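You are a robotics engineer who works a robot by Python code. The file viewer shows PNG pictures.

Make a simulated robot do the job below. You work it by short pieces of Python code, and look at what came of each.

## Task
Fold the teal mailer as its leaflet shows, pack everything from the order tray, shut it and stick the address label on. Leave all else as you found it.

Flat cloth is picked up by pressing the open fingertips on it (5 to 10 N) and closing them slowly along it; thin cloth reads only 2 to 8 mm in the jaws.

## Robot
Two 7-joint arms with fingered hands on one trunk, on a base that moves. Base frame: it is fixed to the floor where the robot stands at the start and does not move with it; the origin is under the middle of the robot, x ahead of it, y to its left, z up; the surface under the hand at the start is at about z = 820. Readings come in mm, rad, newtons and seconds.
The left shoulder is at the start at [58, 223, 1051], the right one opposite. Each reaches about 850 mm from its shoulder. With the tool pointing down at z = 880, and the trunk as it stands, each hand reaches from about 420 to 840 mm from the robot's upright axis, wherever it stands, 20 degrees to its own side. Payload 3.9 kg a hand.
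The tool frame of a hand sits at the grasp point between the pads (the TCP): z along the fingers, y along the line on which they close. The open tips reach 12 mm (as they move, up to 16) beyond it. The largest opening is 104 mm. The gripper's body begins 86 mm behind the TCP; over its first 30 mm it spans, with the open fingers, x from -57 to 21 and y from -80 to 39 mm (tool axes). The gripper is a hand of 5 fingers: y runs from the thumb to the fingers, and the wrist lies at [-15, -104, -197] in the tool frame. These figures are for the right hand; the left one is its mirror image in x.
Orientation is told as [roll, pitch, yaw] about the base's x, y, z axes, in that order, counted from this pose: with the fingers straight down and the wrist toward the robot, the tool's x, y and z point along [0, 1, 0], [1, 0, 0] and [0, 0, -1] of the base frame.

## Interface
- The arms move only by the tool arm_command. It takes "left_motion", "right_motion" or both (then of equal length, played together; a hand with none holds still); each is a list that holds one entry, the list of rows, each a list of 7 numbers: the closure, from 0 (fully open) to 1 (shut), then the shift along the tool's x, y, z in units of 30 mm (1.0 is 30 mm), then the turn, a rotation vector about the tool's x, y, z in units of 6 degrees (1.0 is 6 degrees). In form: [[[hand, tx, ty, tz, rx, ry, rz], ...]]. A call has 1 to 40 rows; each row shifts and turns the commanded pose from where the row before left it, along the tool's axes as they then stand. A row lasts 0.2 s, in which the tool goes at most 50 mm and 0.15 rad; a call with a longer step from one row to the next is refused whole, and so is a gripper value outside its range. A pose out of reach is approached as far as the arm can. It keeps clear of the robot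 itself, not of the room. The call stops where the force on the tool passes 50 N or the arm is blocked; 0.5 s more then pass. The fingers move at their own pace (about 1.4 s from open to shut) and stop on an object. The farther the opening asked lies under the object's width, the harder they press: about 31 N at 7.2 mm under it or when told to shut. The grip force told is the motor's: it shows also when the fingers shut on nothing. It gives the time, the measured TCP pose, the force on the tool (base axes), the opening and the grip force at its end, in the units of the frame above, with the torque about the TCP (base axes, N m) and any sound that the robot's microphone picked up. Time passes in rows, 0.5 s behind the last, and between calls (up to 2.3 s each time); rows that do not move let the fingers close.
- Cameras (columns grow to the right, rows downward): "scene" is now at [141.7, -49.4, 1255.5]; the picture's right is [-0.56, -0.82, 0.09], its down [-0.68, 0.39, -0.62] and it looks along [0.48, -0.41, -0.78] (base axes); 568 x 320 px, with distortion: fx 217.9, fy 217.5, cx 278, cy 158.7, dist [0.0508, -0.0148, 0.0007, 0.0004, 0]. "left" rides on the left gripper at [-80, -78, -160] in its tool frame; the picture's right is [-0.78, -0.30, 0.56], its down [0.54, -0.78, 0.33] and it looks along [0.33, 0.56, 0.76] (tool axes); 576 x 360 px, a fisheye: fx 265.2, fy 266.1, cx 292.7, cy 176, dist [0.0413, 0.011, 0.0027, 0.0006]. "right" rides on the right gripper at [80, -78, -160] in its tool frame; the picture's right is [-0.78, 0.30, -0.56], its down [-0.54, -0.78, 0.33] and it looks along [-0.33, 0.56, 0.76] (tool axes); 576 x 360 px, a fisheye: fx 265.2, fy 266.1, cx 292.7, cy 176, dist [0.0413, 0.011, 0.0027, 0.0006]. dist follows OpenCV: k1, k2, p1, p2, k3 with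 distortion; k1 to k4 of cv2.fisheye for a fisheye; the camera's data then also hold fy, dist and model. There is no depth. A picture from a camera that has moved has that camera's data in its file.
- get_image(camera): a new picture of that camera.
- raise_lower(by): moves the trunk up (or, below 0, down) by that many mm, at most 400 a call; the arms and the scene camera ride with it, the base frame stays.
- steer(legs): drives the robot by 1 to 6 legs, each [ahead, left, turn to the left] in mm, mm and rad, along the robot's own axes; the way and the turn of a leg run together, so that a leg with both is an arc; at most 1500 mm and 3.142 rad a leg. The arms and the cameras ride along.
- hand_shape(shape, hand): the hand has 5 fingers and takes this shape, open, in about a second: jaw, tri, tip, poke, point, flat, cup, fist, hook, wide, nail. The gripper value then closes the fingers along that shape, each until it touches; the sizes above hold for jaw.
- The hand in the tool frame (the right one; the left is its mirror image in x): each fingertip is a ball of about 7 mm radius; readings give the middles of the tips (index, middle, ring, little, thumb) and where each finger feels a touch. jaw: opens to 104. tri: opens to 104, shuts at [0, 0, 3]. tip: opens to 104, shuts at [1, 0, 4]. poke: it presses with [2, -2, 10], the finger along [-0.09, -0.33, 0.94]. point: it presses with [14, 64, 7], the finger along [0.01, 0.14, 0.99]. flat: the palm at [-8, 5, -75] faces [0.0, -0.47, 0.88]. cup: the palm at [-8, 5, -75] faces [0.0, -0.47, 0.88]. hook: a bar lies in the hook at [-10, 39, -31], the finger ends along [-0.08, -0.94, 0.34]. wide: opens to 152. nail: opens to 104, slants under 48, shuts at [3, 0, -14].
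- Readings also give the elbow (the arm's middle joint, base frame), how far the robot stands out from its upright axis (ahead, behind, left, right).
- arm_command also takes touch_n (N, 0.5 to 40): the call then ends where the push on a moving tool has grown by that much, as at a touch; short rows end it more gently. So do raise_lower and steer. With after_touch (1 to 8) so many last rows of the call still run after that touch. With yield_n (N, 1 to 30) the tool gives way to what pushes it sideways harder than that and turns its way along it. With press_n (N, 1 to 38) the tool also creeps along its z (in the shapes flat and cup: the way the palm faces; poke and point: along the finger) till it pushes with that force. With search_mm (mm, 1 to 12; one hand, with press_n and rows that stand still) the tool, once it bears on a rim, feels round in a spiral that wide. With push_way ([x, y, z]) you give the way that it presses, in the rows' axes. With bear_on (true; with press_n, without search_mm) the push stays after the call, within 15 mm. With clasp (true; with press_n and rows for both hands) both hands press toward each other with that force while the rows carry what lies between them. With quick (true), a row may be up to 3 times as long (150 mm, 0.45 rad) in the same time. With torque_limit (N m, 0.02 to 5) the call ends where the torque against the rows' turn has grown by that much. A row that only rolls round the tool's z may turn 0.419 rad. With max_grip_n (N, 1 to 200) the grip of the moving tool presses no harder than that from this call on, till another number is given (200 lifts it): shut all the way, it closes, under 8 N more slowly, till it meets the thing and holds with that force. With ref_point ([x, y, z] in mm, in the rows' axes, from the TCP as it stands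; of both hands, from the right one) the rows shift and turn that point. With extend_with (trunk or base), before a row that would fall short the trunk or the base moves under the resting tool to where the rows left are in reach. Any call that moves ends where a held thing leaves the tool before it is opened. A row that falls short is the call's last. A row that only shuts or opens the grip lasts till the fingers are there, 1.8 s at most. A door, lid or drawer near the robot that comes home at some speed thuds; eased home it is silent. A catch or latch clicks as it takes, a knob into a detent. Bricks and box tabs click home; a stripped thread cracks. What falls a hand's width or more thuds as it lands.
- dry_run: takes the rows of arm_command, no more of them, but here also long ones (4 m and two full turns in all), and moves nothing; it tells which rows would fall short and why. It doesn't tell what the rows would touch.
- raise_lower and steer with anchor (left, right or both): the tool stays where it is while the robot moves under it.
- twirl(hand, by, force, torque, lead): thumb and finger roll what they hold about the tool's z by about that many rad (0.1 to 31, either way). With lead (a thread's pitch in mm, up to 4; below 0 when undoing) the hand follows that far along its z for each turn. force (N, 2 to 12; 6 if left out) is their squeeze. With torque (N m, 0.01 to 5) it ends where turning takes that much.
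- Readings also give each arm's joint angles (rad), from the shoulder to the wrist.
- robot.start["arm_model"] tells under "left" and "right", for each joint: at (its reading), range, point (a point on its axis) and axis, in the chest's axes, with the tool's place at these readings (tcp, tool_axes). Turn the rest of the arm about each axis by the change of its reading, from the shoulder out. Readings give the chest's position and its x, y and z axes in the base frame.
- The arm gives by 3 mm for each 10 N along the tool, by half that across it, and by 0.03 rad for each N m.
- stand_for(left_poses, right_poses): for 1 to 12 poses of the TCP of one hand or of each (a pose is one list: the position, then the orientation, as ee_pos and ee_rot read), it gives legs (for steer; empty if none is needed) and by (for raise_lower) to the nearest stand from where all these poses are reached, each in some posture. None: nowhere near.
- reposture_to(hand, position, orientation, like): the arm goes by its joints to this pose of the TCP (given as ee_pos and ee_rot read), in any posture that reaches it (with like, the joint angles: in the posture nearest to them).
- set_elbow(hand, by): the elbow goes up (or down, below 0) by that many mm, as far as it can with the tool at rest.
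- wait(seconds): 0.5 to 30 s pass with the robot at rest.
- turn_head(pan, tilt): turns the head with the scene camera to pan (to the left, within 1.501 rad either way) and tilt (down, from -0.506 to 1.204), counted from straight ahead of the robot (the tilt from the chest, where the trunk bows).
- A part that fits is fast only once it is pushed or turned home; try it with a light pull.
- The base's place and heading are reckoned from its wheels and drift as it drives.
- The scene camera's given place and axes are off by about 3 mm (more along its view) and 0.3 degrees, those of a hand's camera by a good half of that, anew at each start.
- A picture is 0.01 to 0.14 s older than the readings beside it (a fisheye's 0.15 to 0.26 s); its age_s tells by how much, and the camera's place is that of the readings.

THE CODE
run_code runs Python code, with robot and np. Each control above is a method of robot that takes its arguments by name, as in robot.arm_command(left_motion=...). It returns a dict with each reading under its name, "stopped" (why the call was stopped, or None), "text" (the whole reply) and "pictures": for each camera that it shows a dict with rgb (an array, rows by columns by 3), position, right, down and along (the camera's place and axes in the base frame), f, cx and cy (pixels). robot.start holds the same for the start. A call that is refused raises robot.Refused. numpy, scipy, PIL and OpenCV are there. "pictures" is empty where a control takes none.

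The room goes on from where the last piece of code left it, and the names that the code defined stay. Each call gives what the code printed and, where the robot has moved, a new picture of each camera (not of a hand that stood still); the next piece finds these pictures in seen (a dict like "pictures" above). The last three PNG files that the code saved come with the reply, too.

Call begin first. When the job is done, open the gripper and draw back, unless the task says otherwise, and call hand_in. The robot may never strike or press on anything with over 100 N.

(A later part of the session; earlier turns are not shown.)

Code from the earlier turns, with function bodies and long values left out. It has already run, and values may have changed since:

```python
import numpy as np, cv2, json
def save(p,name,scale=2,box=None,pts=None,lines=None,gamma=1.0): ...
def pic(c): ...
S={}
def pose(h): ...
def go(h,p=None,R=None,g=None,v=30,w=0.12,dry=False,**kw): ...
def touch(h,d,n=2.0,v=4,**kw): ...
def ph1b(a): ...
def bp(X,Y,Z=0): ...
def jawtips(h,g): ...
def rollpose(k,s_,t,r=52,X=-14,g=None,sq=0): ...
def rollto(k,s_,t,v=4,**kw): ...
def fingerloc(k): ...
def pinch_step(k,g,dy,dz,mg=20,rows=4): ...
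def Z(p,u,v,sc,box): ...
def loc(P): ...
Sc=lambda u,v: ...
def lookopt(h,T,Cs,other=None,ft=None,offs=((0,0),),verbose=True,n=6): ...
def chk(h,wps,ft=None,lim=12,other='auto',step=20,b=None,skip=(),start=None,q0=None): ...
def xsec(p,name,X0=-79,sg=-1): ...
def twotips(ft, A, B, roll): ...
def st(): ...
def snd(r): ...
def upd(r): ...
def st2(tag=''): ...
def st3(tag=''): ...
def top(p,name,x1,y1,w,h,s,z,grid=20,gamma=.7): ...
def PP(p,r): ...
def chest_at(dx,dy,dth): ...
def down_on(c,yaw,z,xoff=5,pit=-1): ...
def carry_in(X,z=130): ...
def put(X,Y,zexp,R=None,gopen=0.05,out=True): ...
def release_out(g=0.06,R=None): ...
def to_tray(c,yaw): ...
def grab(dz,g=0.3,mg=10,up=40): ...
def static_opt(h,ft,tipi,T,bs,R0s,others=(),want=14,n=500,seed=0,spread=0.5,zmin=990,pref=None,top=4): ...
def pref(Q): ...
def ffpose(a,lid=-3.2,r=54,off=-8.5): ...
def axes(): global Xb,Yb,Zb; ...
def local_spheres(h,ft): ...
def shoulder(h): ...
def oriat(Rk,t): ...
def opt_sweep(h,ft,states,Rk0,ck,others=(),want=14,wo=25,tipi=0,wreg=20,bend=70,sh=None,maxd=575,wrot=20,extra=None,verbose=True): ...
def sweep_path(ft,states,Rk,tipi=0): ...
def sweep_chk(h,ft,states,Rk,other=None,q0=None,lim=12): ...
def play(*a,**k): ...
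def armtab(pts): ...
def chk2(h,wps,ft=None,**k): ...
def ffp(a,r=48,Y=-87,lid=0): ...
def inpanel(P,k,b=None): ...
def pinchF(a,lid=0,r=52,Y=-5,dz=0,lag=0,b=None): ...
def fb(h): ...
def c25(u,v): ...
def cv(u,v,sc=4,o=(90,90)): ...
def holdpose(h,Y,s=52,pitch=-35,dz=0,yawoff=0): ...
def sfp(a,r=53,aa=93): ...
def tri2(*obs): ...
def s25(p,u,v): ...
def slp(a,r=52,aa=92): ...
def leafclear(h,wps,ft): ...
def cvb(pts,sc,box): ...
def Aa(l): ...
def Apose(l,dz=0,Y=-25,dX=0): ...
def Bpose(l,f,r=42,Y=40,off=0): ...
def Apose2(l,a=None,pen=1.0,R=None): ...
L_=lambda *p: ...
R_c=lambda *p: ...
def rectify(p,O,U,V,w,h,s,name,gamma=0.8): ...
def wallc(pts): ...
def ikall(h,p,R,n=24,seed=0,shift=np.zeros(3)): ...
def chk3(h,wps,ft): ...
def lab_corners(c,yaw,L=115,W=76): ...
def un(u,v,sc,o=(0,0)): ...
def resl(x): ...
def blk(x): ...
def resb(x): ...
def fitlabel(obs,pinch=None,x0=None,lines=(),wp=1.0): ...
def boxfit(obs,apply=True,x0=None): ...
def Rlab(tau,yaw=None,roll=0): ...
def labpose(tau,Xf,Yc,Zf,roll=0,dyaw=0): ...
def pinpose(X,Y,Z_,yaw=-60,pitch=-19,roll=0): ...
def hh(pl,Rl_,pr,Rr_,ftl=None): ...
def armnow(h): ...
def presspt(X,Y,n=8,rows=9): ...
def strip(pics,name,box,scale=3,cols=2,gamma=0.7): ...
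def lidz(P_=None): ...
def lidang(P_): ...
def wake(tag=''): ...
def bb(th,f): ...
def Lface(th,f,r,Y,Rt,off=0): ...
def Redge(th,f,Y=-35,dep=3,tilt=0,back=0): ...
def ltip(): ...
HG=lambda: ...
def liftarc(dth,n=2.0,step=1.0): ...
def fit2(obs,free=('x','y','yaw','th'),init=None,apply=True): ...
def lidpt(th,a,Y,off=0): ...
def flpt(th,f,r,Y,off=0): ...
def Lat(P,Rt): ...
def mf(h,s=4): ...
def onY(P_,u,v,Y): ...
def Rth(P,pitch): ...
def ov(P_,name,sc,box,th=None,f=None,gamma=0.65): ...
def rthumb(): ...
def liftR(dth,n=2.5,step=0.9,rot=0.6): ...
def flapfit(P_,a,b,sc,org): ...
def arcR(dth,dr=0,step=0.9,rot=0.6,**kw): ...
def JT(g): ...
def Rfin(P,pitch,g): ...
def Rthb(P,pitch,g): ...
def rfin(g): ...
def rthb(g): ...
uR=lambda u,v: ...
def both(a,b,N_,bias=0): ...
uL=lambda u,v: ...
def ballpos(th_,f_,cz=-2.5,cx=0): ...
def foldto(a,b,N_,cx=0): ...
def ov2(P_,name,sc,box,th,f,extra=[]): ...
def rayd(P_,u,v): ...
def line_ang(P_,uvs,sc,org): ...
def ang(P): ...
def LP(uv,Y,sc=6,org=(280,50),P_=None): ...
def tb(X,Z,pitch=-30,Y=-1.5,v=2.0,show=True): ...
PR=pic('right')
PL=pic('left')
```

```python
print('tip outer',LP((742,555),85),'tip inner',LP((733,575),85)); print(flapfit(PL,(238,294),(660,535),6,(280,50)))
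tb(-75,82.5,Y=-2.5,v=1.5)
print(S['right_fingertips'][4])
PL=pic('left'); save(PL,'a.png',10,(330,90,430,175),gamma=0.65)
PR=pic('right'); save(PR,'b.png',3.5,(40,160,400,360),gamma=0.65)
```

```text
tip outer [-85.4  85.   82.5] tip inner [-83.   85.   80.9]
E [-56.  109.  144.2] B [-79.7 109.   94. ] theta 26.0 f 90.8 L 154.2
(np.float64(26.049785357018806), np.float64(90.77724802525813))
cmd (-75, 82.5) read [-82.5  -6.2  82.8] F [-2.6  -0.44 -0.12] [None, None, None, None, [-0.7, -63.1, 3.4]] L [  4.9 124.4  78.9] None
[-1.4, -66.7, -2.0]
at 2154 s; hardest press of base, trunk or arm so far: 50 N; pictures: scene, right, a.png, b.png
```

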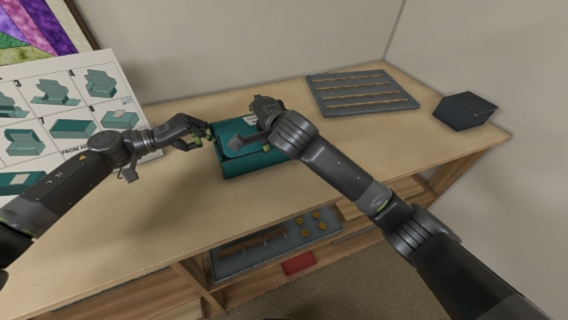

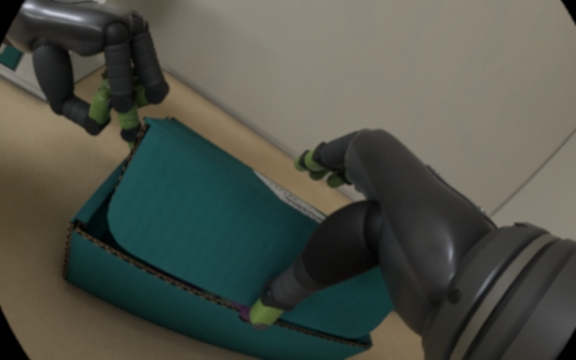

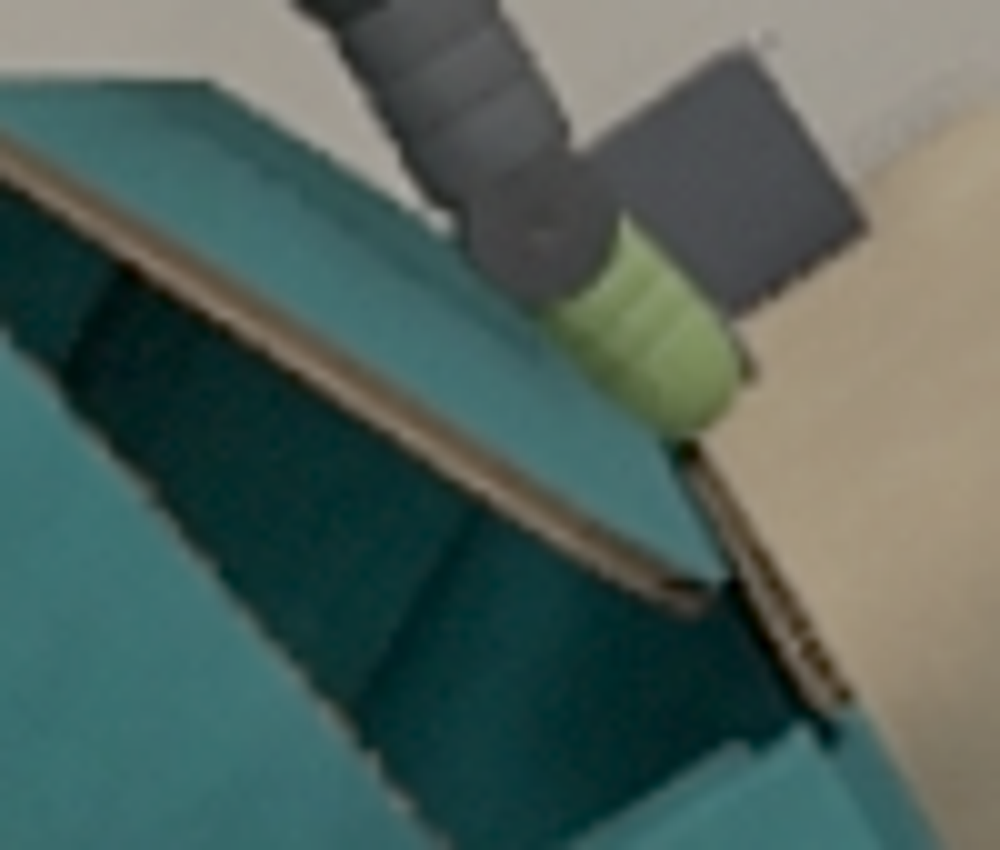

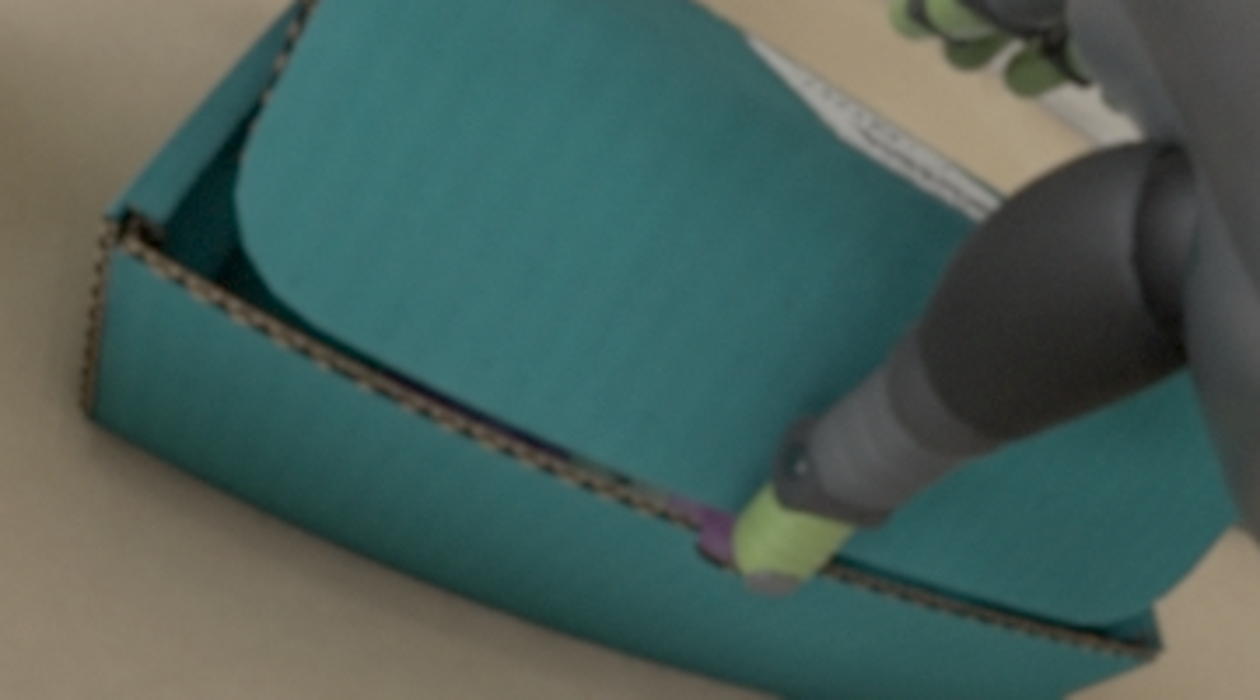

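```python
tb(-74.3,77,Y=-1.2,v=1.2)
print(S['right_fingertips'][4])
PL=pic('left'); save(PL,'a.png',10,(330,90,430,175),gamma=0.65)
PR=pic('right'); save(PR,'b.png',3.5,(40,160,400,360),gamma=0.65)
```

```text
cmd (-74.3, 77) read [-81.4  -1.6  77.9] F [-2.22 -0.88  0.26] [None, None, None, None, [-0.6, -62.2, 3.0]] L [  4.9 124.4  78.9] None
[-0.6, -66.0, -2.0]
at 2156 s; hardest press of base, trunk or arm so far: 50 N; pictures: scene, right, a.png, b.png
```

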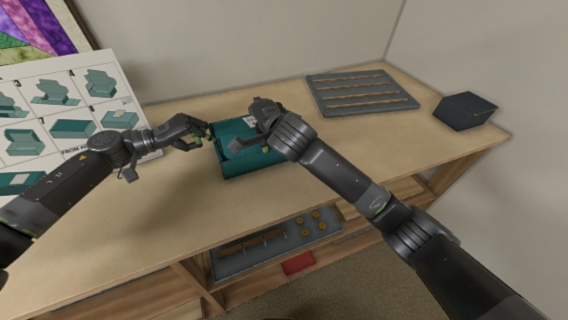

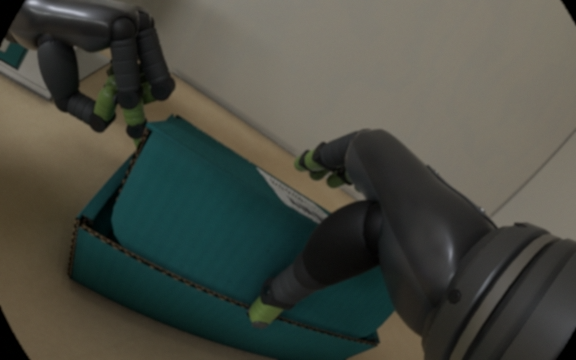

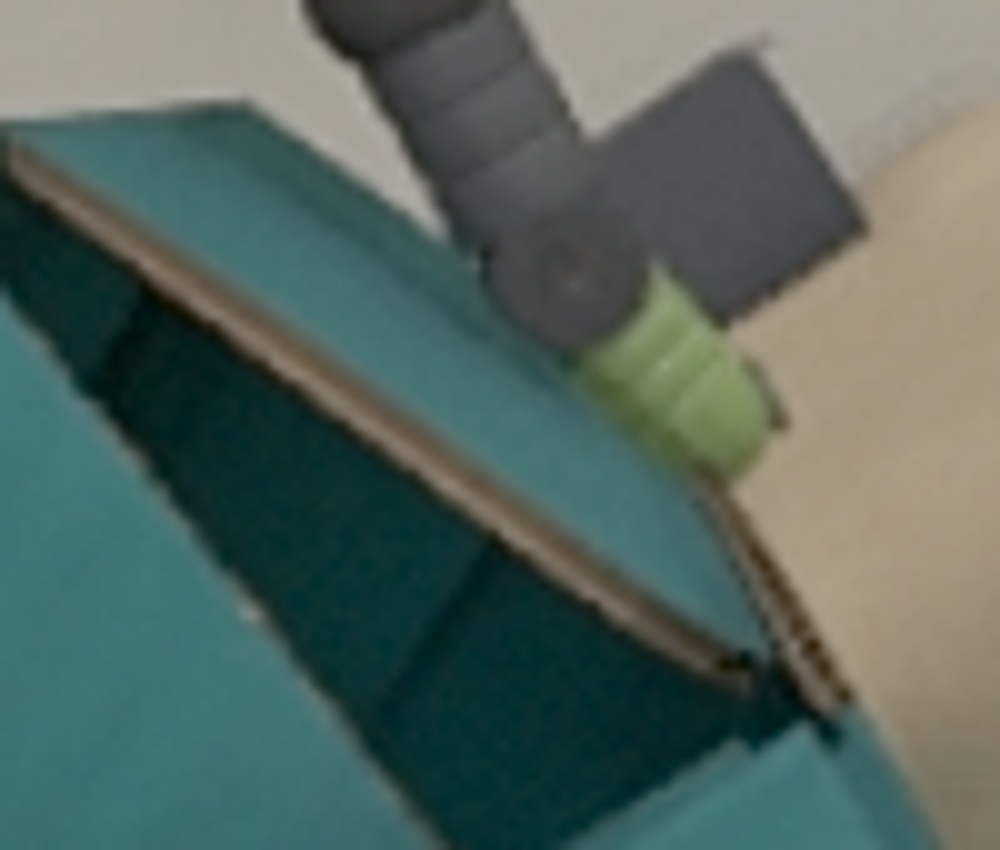

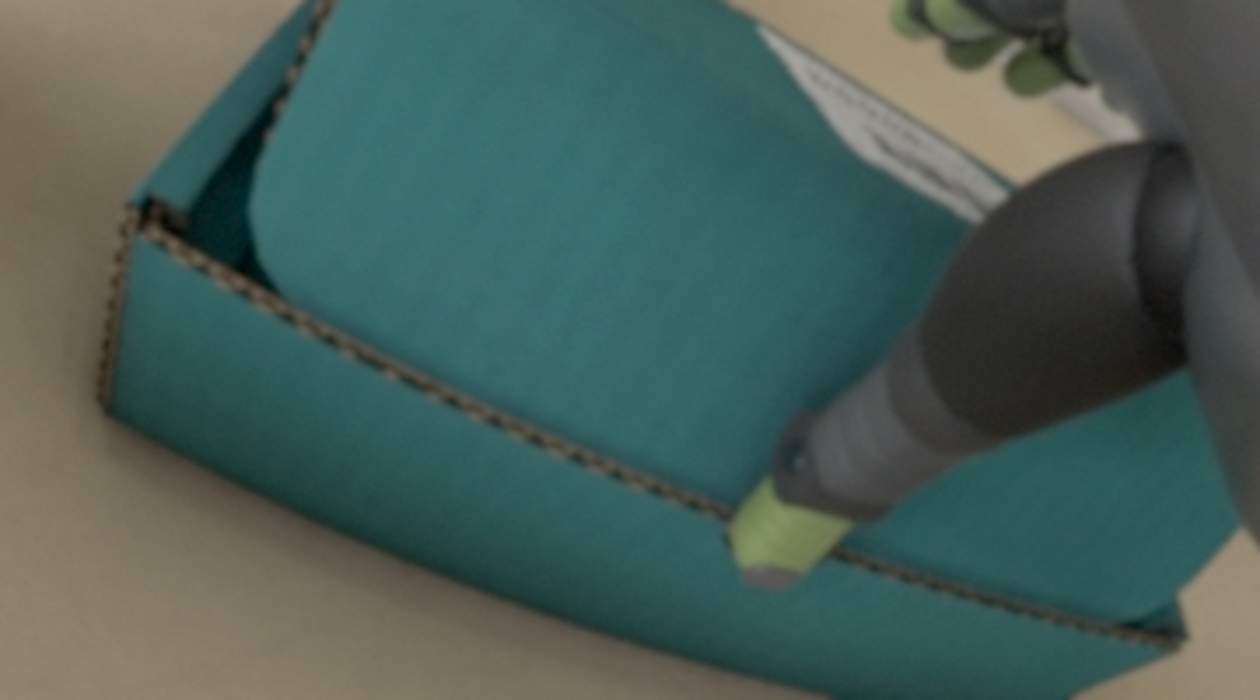

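```python
tb(-74.5,73,Y=-1.8,v=1.2)
print(S['right_fingertips'][4])
PL=pic('left'); save(PL,'a.png',10,(330,90,430,175),gamma=0.65)
PR=pic('right'); save(PR,'b.png',3.5,(40,160,400,360),gamma=0.65)
```

```text
cmd (-74.5, 73) read [-82.5  -1.3  73.8] F [-1.58  0.46  0.64] [None, None, None, None, [0.3, -61.1, 3.5]] L [  4.9 124.4  78.9] None
[0.6, -65.0, -2.0]
at 2159 s; hardest press of base, trunk or arm so far: 50 N; pictures: scene, right, a.png, b.png
```

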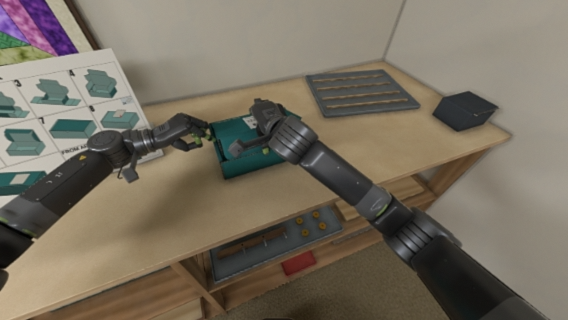

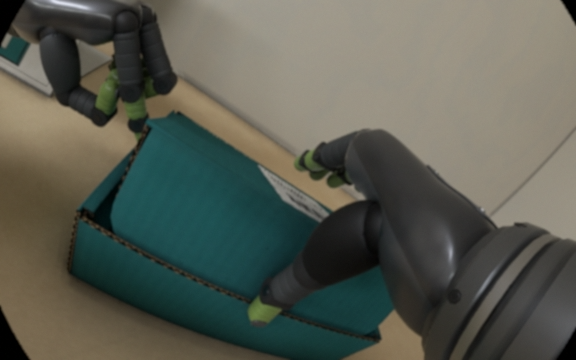

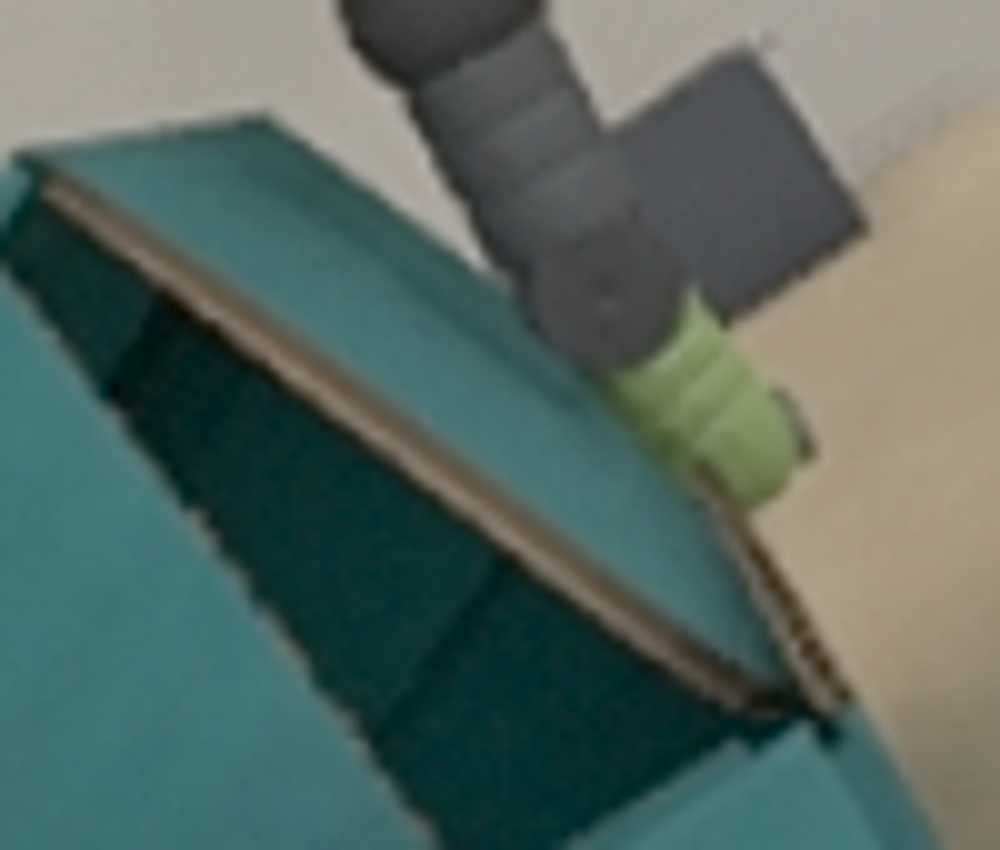

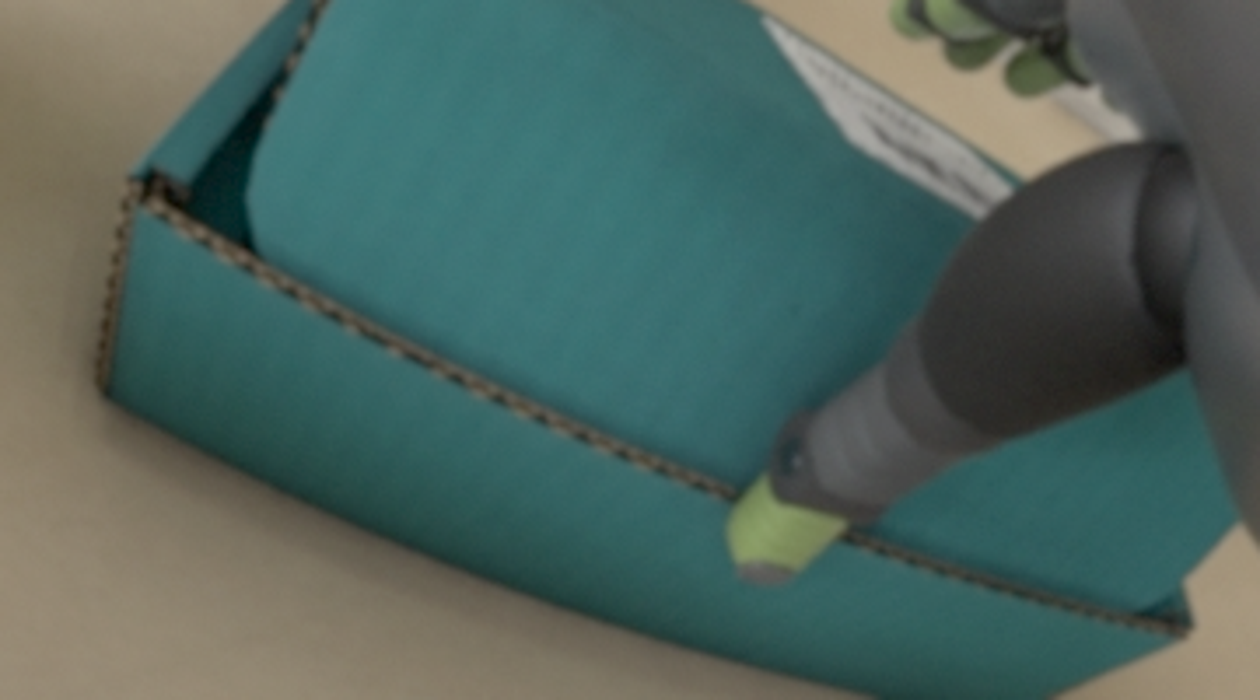

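```python
tb(-86,72.5,Y=-1.8,v=1.2)
tb(-108,75,Y=-1.8,v=3)
PL=pic('left'); save(PL,'a.png',6,(280,50,460,180),gamma=0.65)
PR=pic('right'); save(PR,'b.png',3,(40,80,420,360),gamma=0.65)
```

```text
cmd (-86, 72.5) read [-85.6  -1.5  74.2] F [-0.05 -0.1  -0.14] None L [  4.9 124.4  78.9] None
cmd (-108, 75) read [-107.7   -1.8   75.2] F [ 0.31 -0.28 -0.16] None L [  4.9 124.4  78.9] None
at 2165 s; hardest press of base, trunk or arm so far: 50 N; pictures: scene, right, a.png, b.png
```

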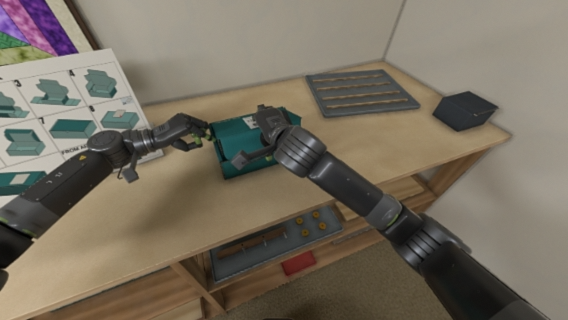

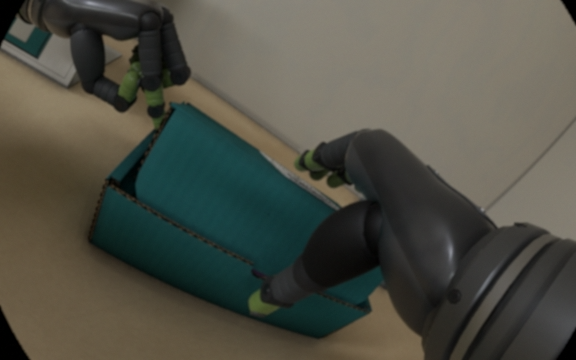

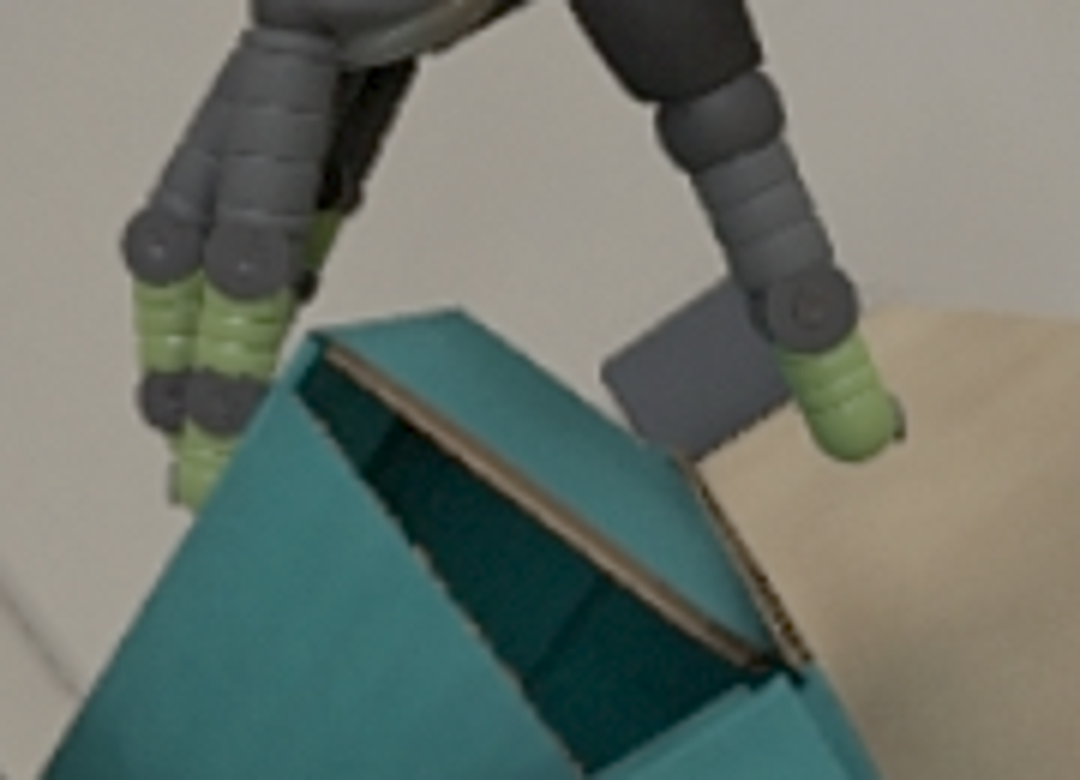

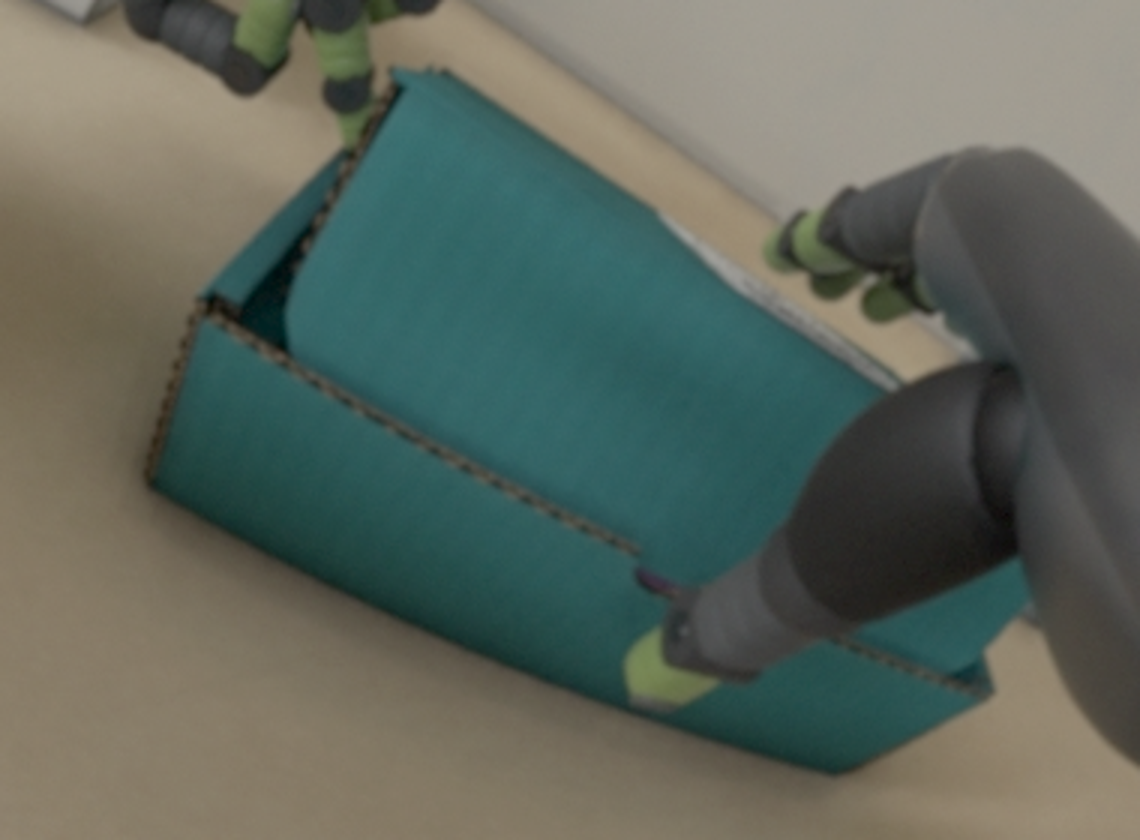

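```python
print(flapfit(PL,(325,350),(715,640),6,(280,50)))
p_,R_=Rthb(bp(-125,-2,105),-30,0.0); go('right',p_,R_,g=0.0,v=8,quiet=True)
p_,R_=Rfin(lidpt(22,135,0,22),-12,0.0); print(loc(p_),loc(p_+R_@JT(0.0)[1]))
go('right',p_,R_,g=0.0,v=8,w=0.05,quiet=True)
print(loc(rfin(0.0)),armnow('right')[0],mf('right',1),S['stopped'])
def lidto(a,b,aa=135,off=8,N_=None,pitch=-12,**kw):
    N_=N_ or max(2,int(abs(a-b)/0.8))
    path=[Rfin(lidpt(a+(b-a)*i/N_,aa,0,off),pitch,0.0) for i in range(1,N_+1)]
    play({'right':path},g={'right':0.0},quiet=True,**kw); print(b,loc(rfin(0.0)),mf('right',1),S.get('right_touch'),S['stopped'],loc(ltip()))
lidto(28,18,touch_n=8)
lidto(18,11,touch_n=8)
PL=pic('left'); save(PL,'a.png',5,(260,50,480,220),gamma=0.65)
```

```text
E [-60.3 109.  133. ] B [-78.3 109.   80.5] theta 21.6 f 92.7 L 153.6
(np.float64(21.586637920947577), np.float64(92.66199350489633))
[-93.   -0.  138.5] [-150.1    0.   123.8]
[-36.   -0.8 148.7] 149 [0.02 0.18 0.06] None
18 [-41.5   0.4 124.3] [ 0.37 -0.11  1.6 ] [None, [-11.1, 57.4, 9.3], None, None, None] None [  4.8 124.5  78.9]
11 [-49.2   0.3 109.5] [-0.06 -0.19  1.07] [None, [-10.3, 57.5, 10.5], None, None, None] None [  4.9 124.6  78.9]
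at 2176 s; hardest press of base, trunk or arm so far: 50 N; pictures: scene, right, a.png
```

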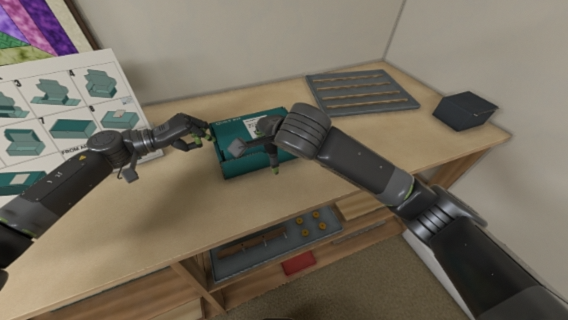

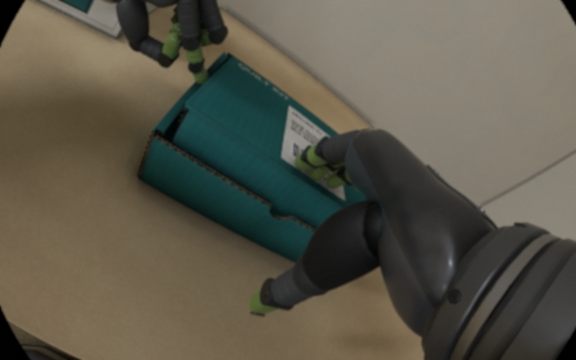

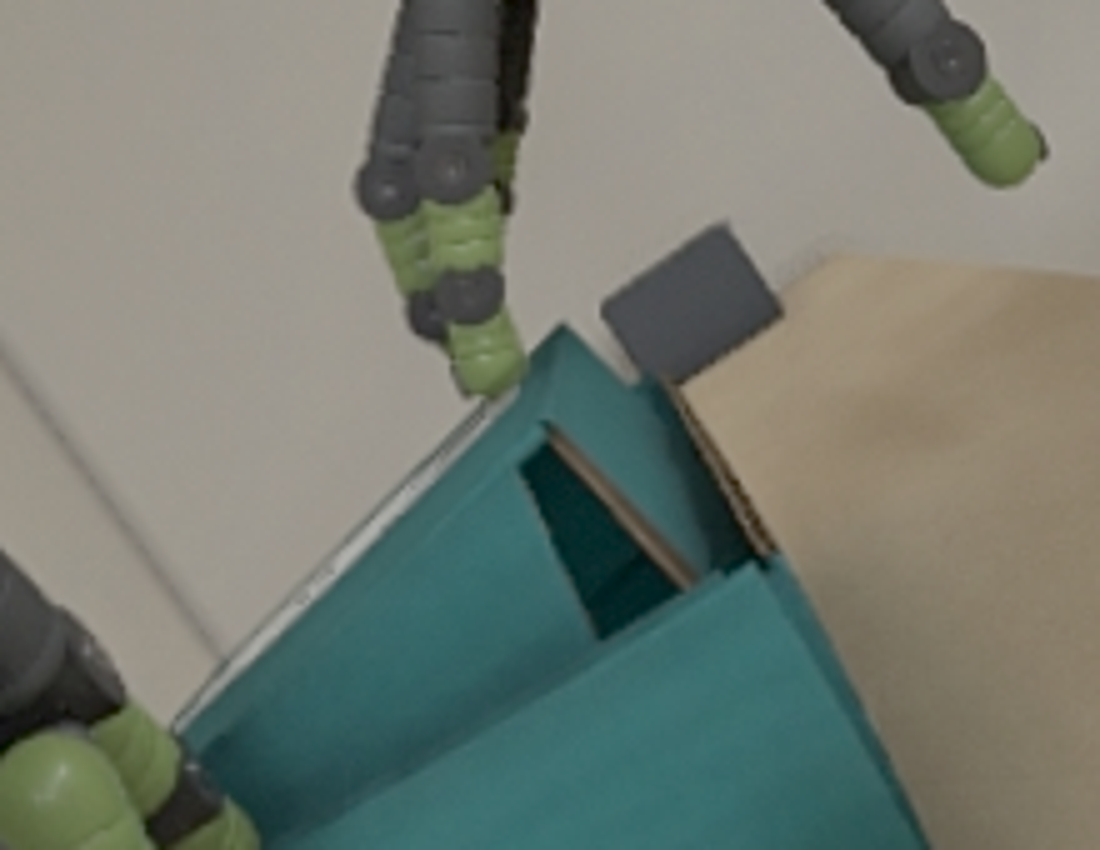

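```python
lidto(11,5,touch_n=8)
lidto(5,0,touch_n=8)
lidto(0,-2,touch_n=6)
PL=pic('left'); save(PL,'a.png',5,(260,50,480,220),gamma=0.65)
PR=pic('right'); save(PR,'b.png',3.5,(110,20,420,290),gamma=0.65)
```

```text
5 [-51.7  -0.1  95.2] [ 0.36 -0.1   1.24] [None, [-10.5, 60.5, 11.0], None, None, None] None [  4.8 125.2  79.3]
0 [-51.6  -0.6  85.2] [-0.21 -0.31  0.98] [None, [-9.1, 61.2, 10.7], None, None, None] None [  3.9 124.2  79. ]
-2 [-53.4   0.2  80.3] [ 0.16 -0.15  1.07] [None, [-9.7, 62.0, 12.4], None, None, None] None [  3.8 124.   79. ]
at 2183 s; hardest press of base, trunk or arm so far: 50 N; pictures: scene, right, a.png, b.png
```

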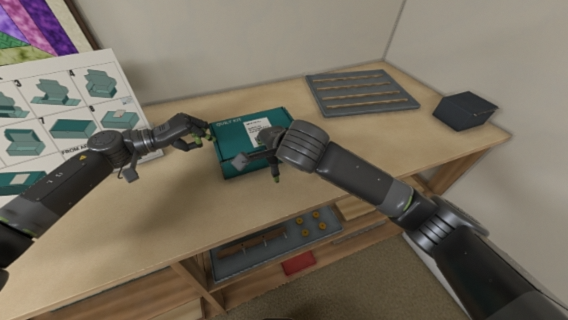

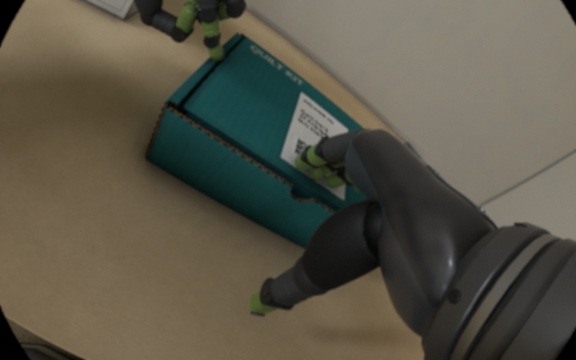

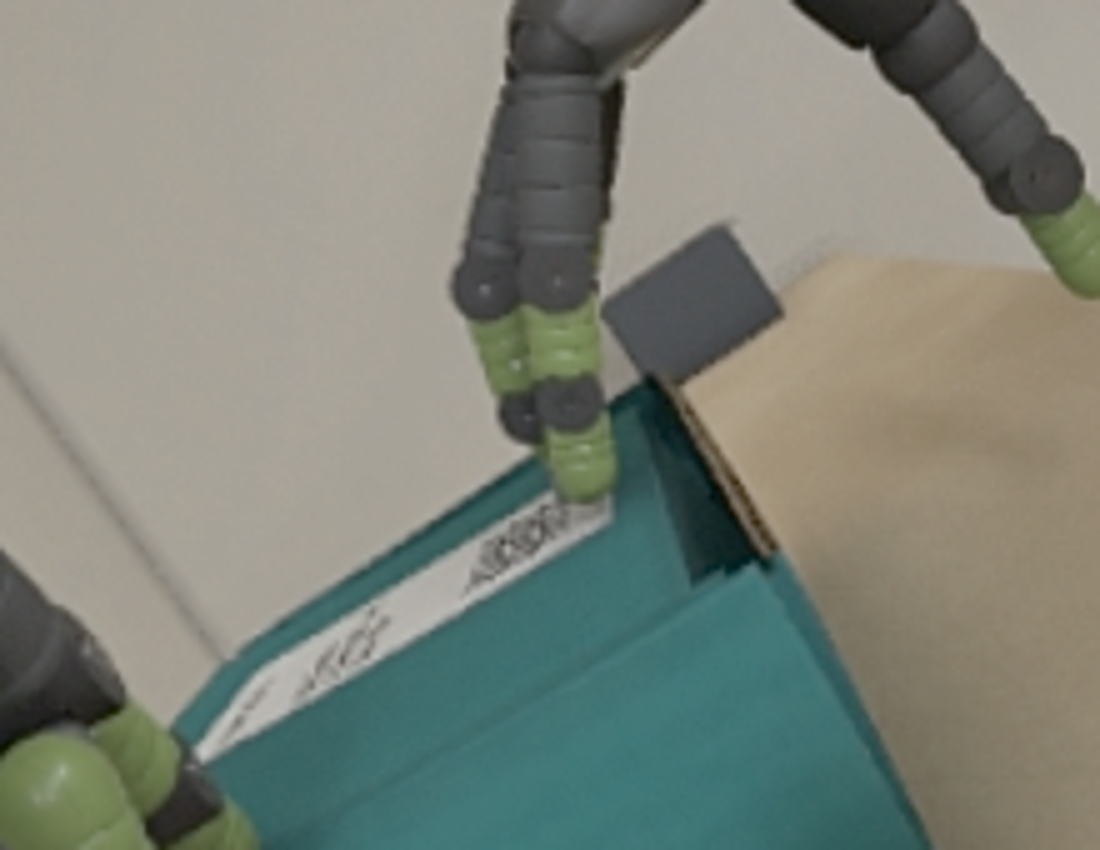

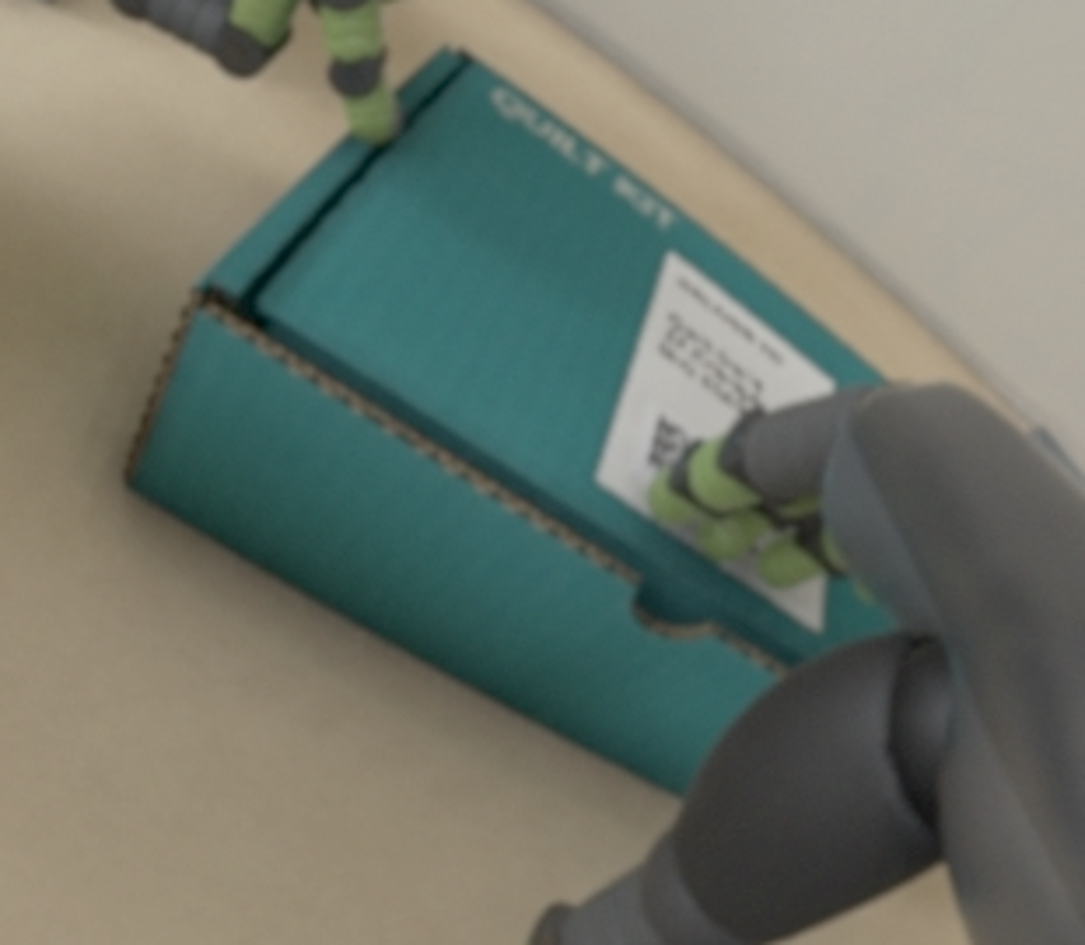

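```python
lidto(-2,-4.5,N_=6,touch_n=2.5)
print(mf('right',2),loc(rfin(0.0)))
pr,Rq=pose('right')
for dz in (4,4,6):
    pr=pr+np.array([0,0,dz]); go('right',pr,Rq,g=0.0,v=1.5,quiet=True); print(loc(rfin(0.0)),mf('right',1),S.get('right_touch'))
pr=pr+np.array([0,0,30]); go('right',pr,Rq,g=0.0,v=5,quiet=True); print(loc(rfin(0.0)),mf('right',2),S.get('right_touch'))
PL=pic('left'); save(PL,'a.png',5,(260,50,480,220),gamma=0.65)
PR=pic('right'); save(PR,'b.png',3.5,(110,20,420,290),gamma=0.65)
```

```text
-4.5 [-53.1   0.4  80.1] [-0.06 -0.05  0.39] None None [  3.8 124.   79. ]
[0.03 0.03 0.18] [-53.1   0.3  79.9]
[-51.7   0.   84. ] [0.02 0.07 0.02] None
[-52.5   0.4  87. ] [-0.03  0.07 -0.02] None
[-54.    1.4  93.5] [ 0.08 -0.1  -0.13] None
[-52.2   0.8 125.4] [ 0.06 -0.25 -0.04] None
at 2197 s; hardest press of base, trunk or arm so far: 50 N; pictures: scene, right, a.png, b.png
```

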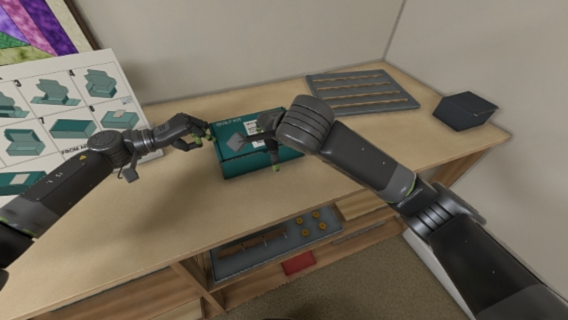

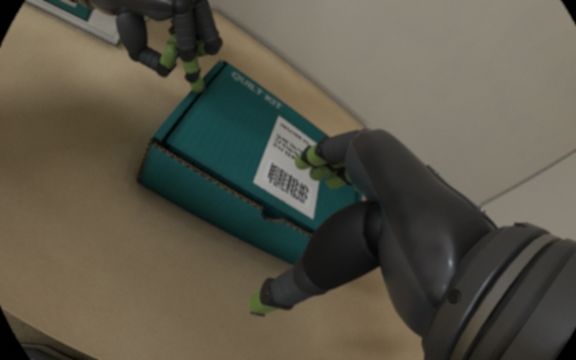

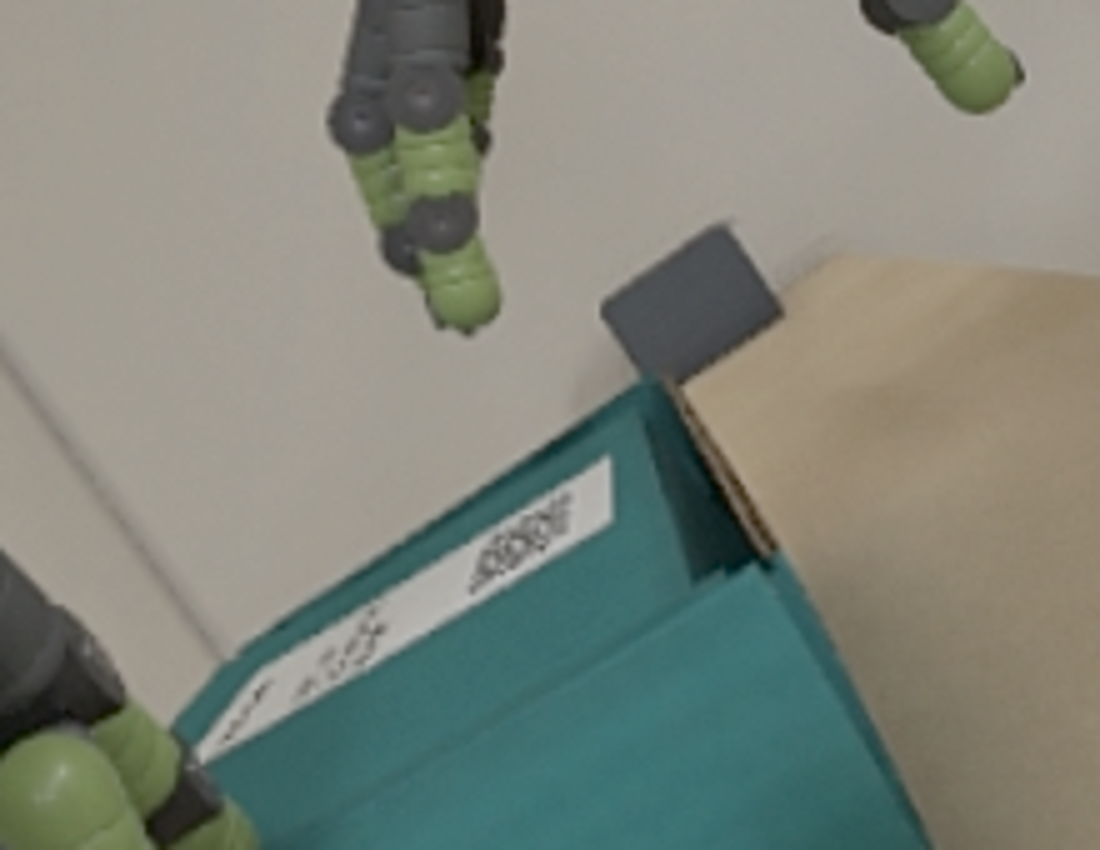

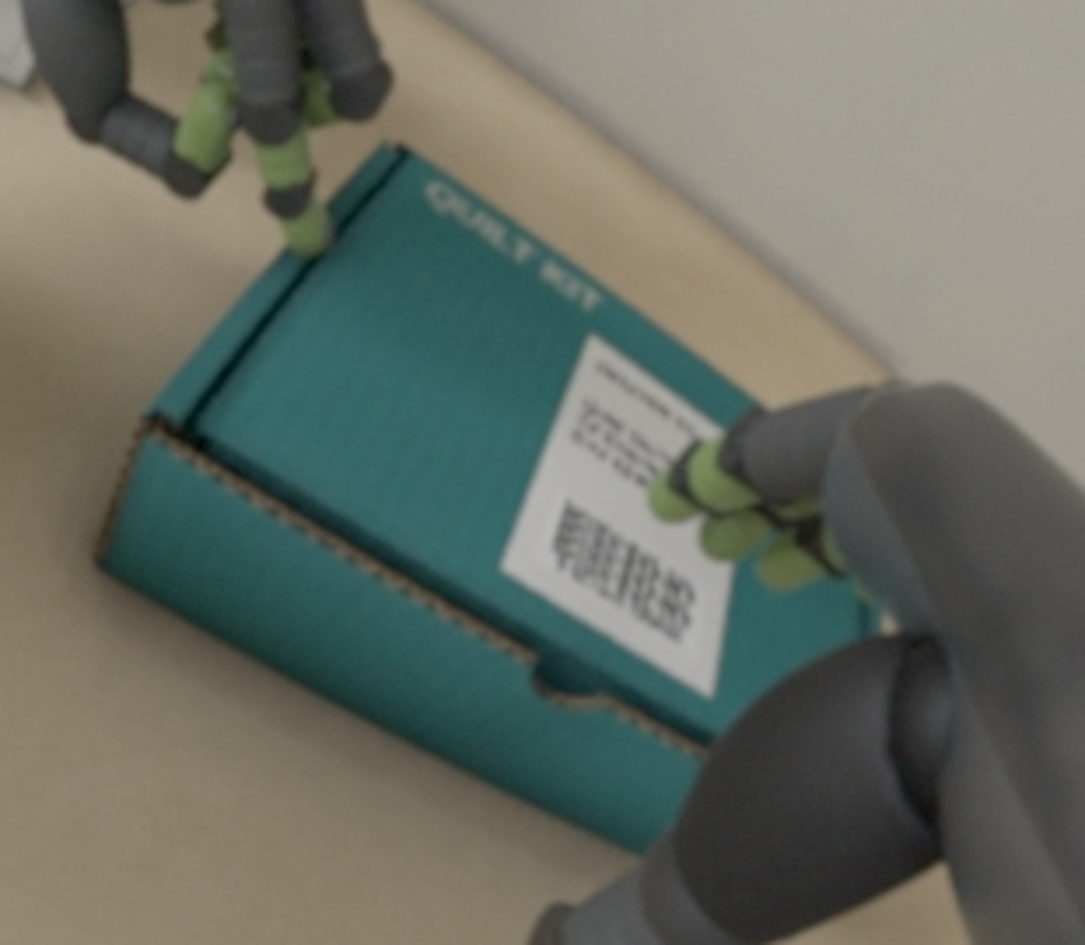

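```python
A0=PL['rgb'].astype(float)
upd(robot.wait(seconds=20))
PL=pic('left'); save(PL,'a.png',5,(260,50,480,220),gamma=0.65)
import cv2
def shift(a,b,box):
    x0,y0,x1,y1=box; ga=cv2.cvtColor(a[y0:y1,x0:x1].astype(np.float32),cv2.COLOR_RGB2GRAY); gb=cv2.cvtColor(b[y0:y1,x0:x1].astype(np.float32),cv2.COLOR_RGB2GRAY)
    return np.round(cv2.phaseCorrelate(ga,gb,cv2.createHanningWindow((x1-x0,y1-y0),cv2.CV_32F))[0],2)
print(shift(A0,PL['rgb'],(340,135,392,187)))
print(LP((610,457),-55,5,(260,50)),LP((612,522),20,5,(260,50)))
```

```text
[ 0.14 -0.08]
[-56.6 -55.   71.8] [-57.4  20.   71.1]
at 2217 s; hardest press of base, trunk or arm so far: 50 N; pictures: scene, a.png
```

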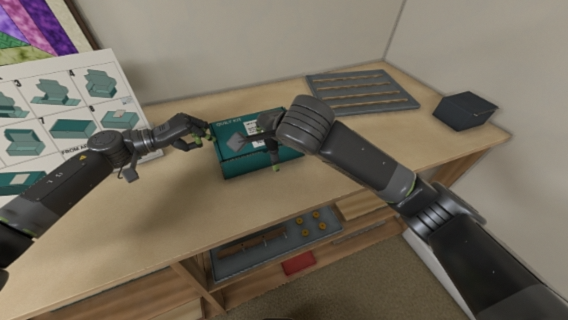

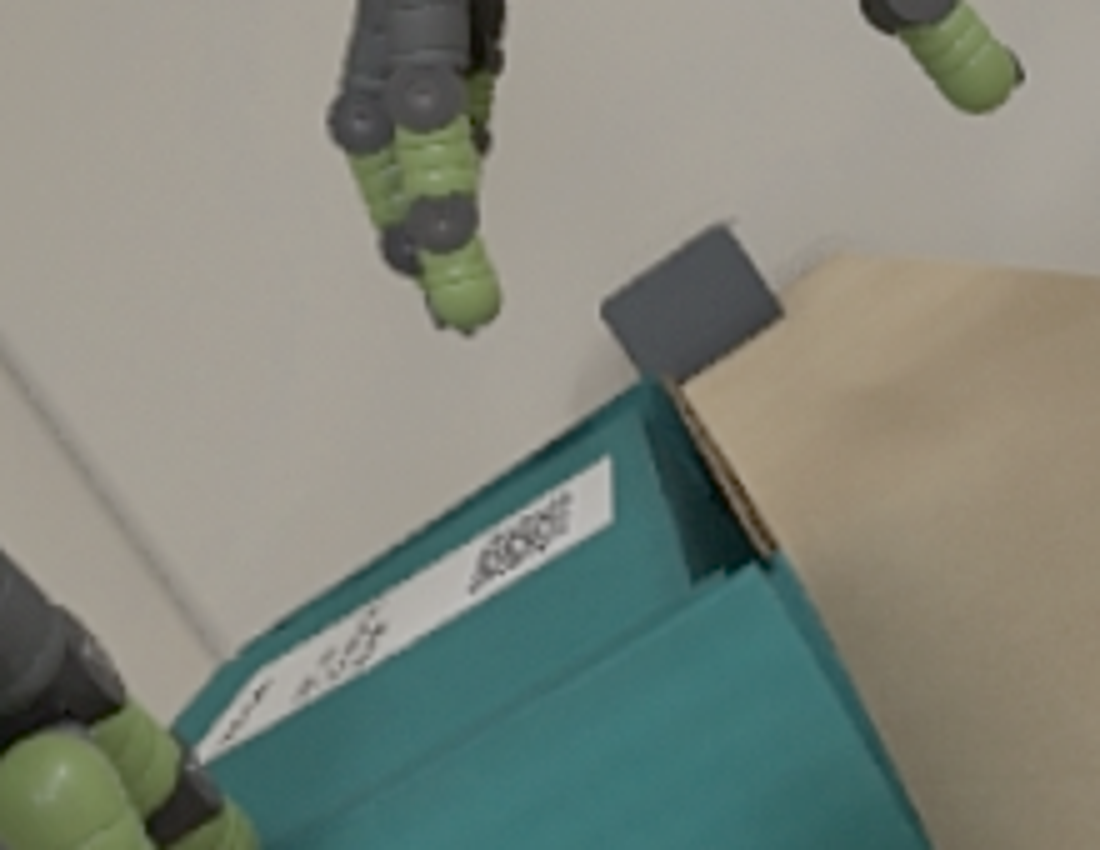

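```python
PRa=pic('right')
pl,Rl_=pose('left'); go('left',pl+np.array([0,0,28.]),Rl_,v=4,quiet=True)
print(loc(ltip()),S.get('left_still pressing with'),mf('left',2))
PRb=pic('right')
touch('left',np.array([0,0,-34.]),n=2.5,v=3,quiet=True)
pl,Rl_=pose('left'); play({'left':[(pl,Rl_)]*15},press_n=3,push_way=(Rl_.T@np.array([0,0,-1.])).tolist(),quiet=True)
print(loc(ltip()),S.get('left_mean force'))
PRc=pic('right'); PL=pic('left')
for q in (PRb,PRc): print('label',shift(PRa['rgb'],q['rgb'],(250,155,298,203)),'corner',shift(PRa['rgb'],q['rgb'],(130,130,178,178)))
save(PRc,'b.png',3.5,(110,20,420,290),gamma=0.65); save(PL,'a.png',5,(260,50,480,220),gamma=0.65)
```

```text
[  4.  122.6 102. ] 8 [ 0.18 -0.06  0.13]
[  5.1 124.6  80.9] [-0.2, 0.29, 2.91]
label [0.05 0.25] corner [-0.07  0.26]
label [0.02 0.11] corner [-0.14  0.04]
at 2227 s; hardest press of base, trunk or arm so far: 50 N; pictures: scene, b.png, a.png
```

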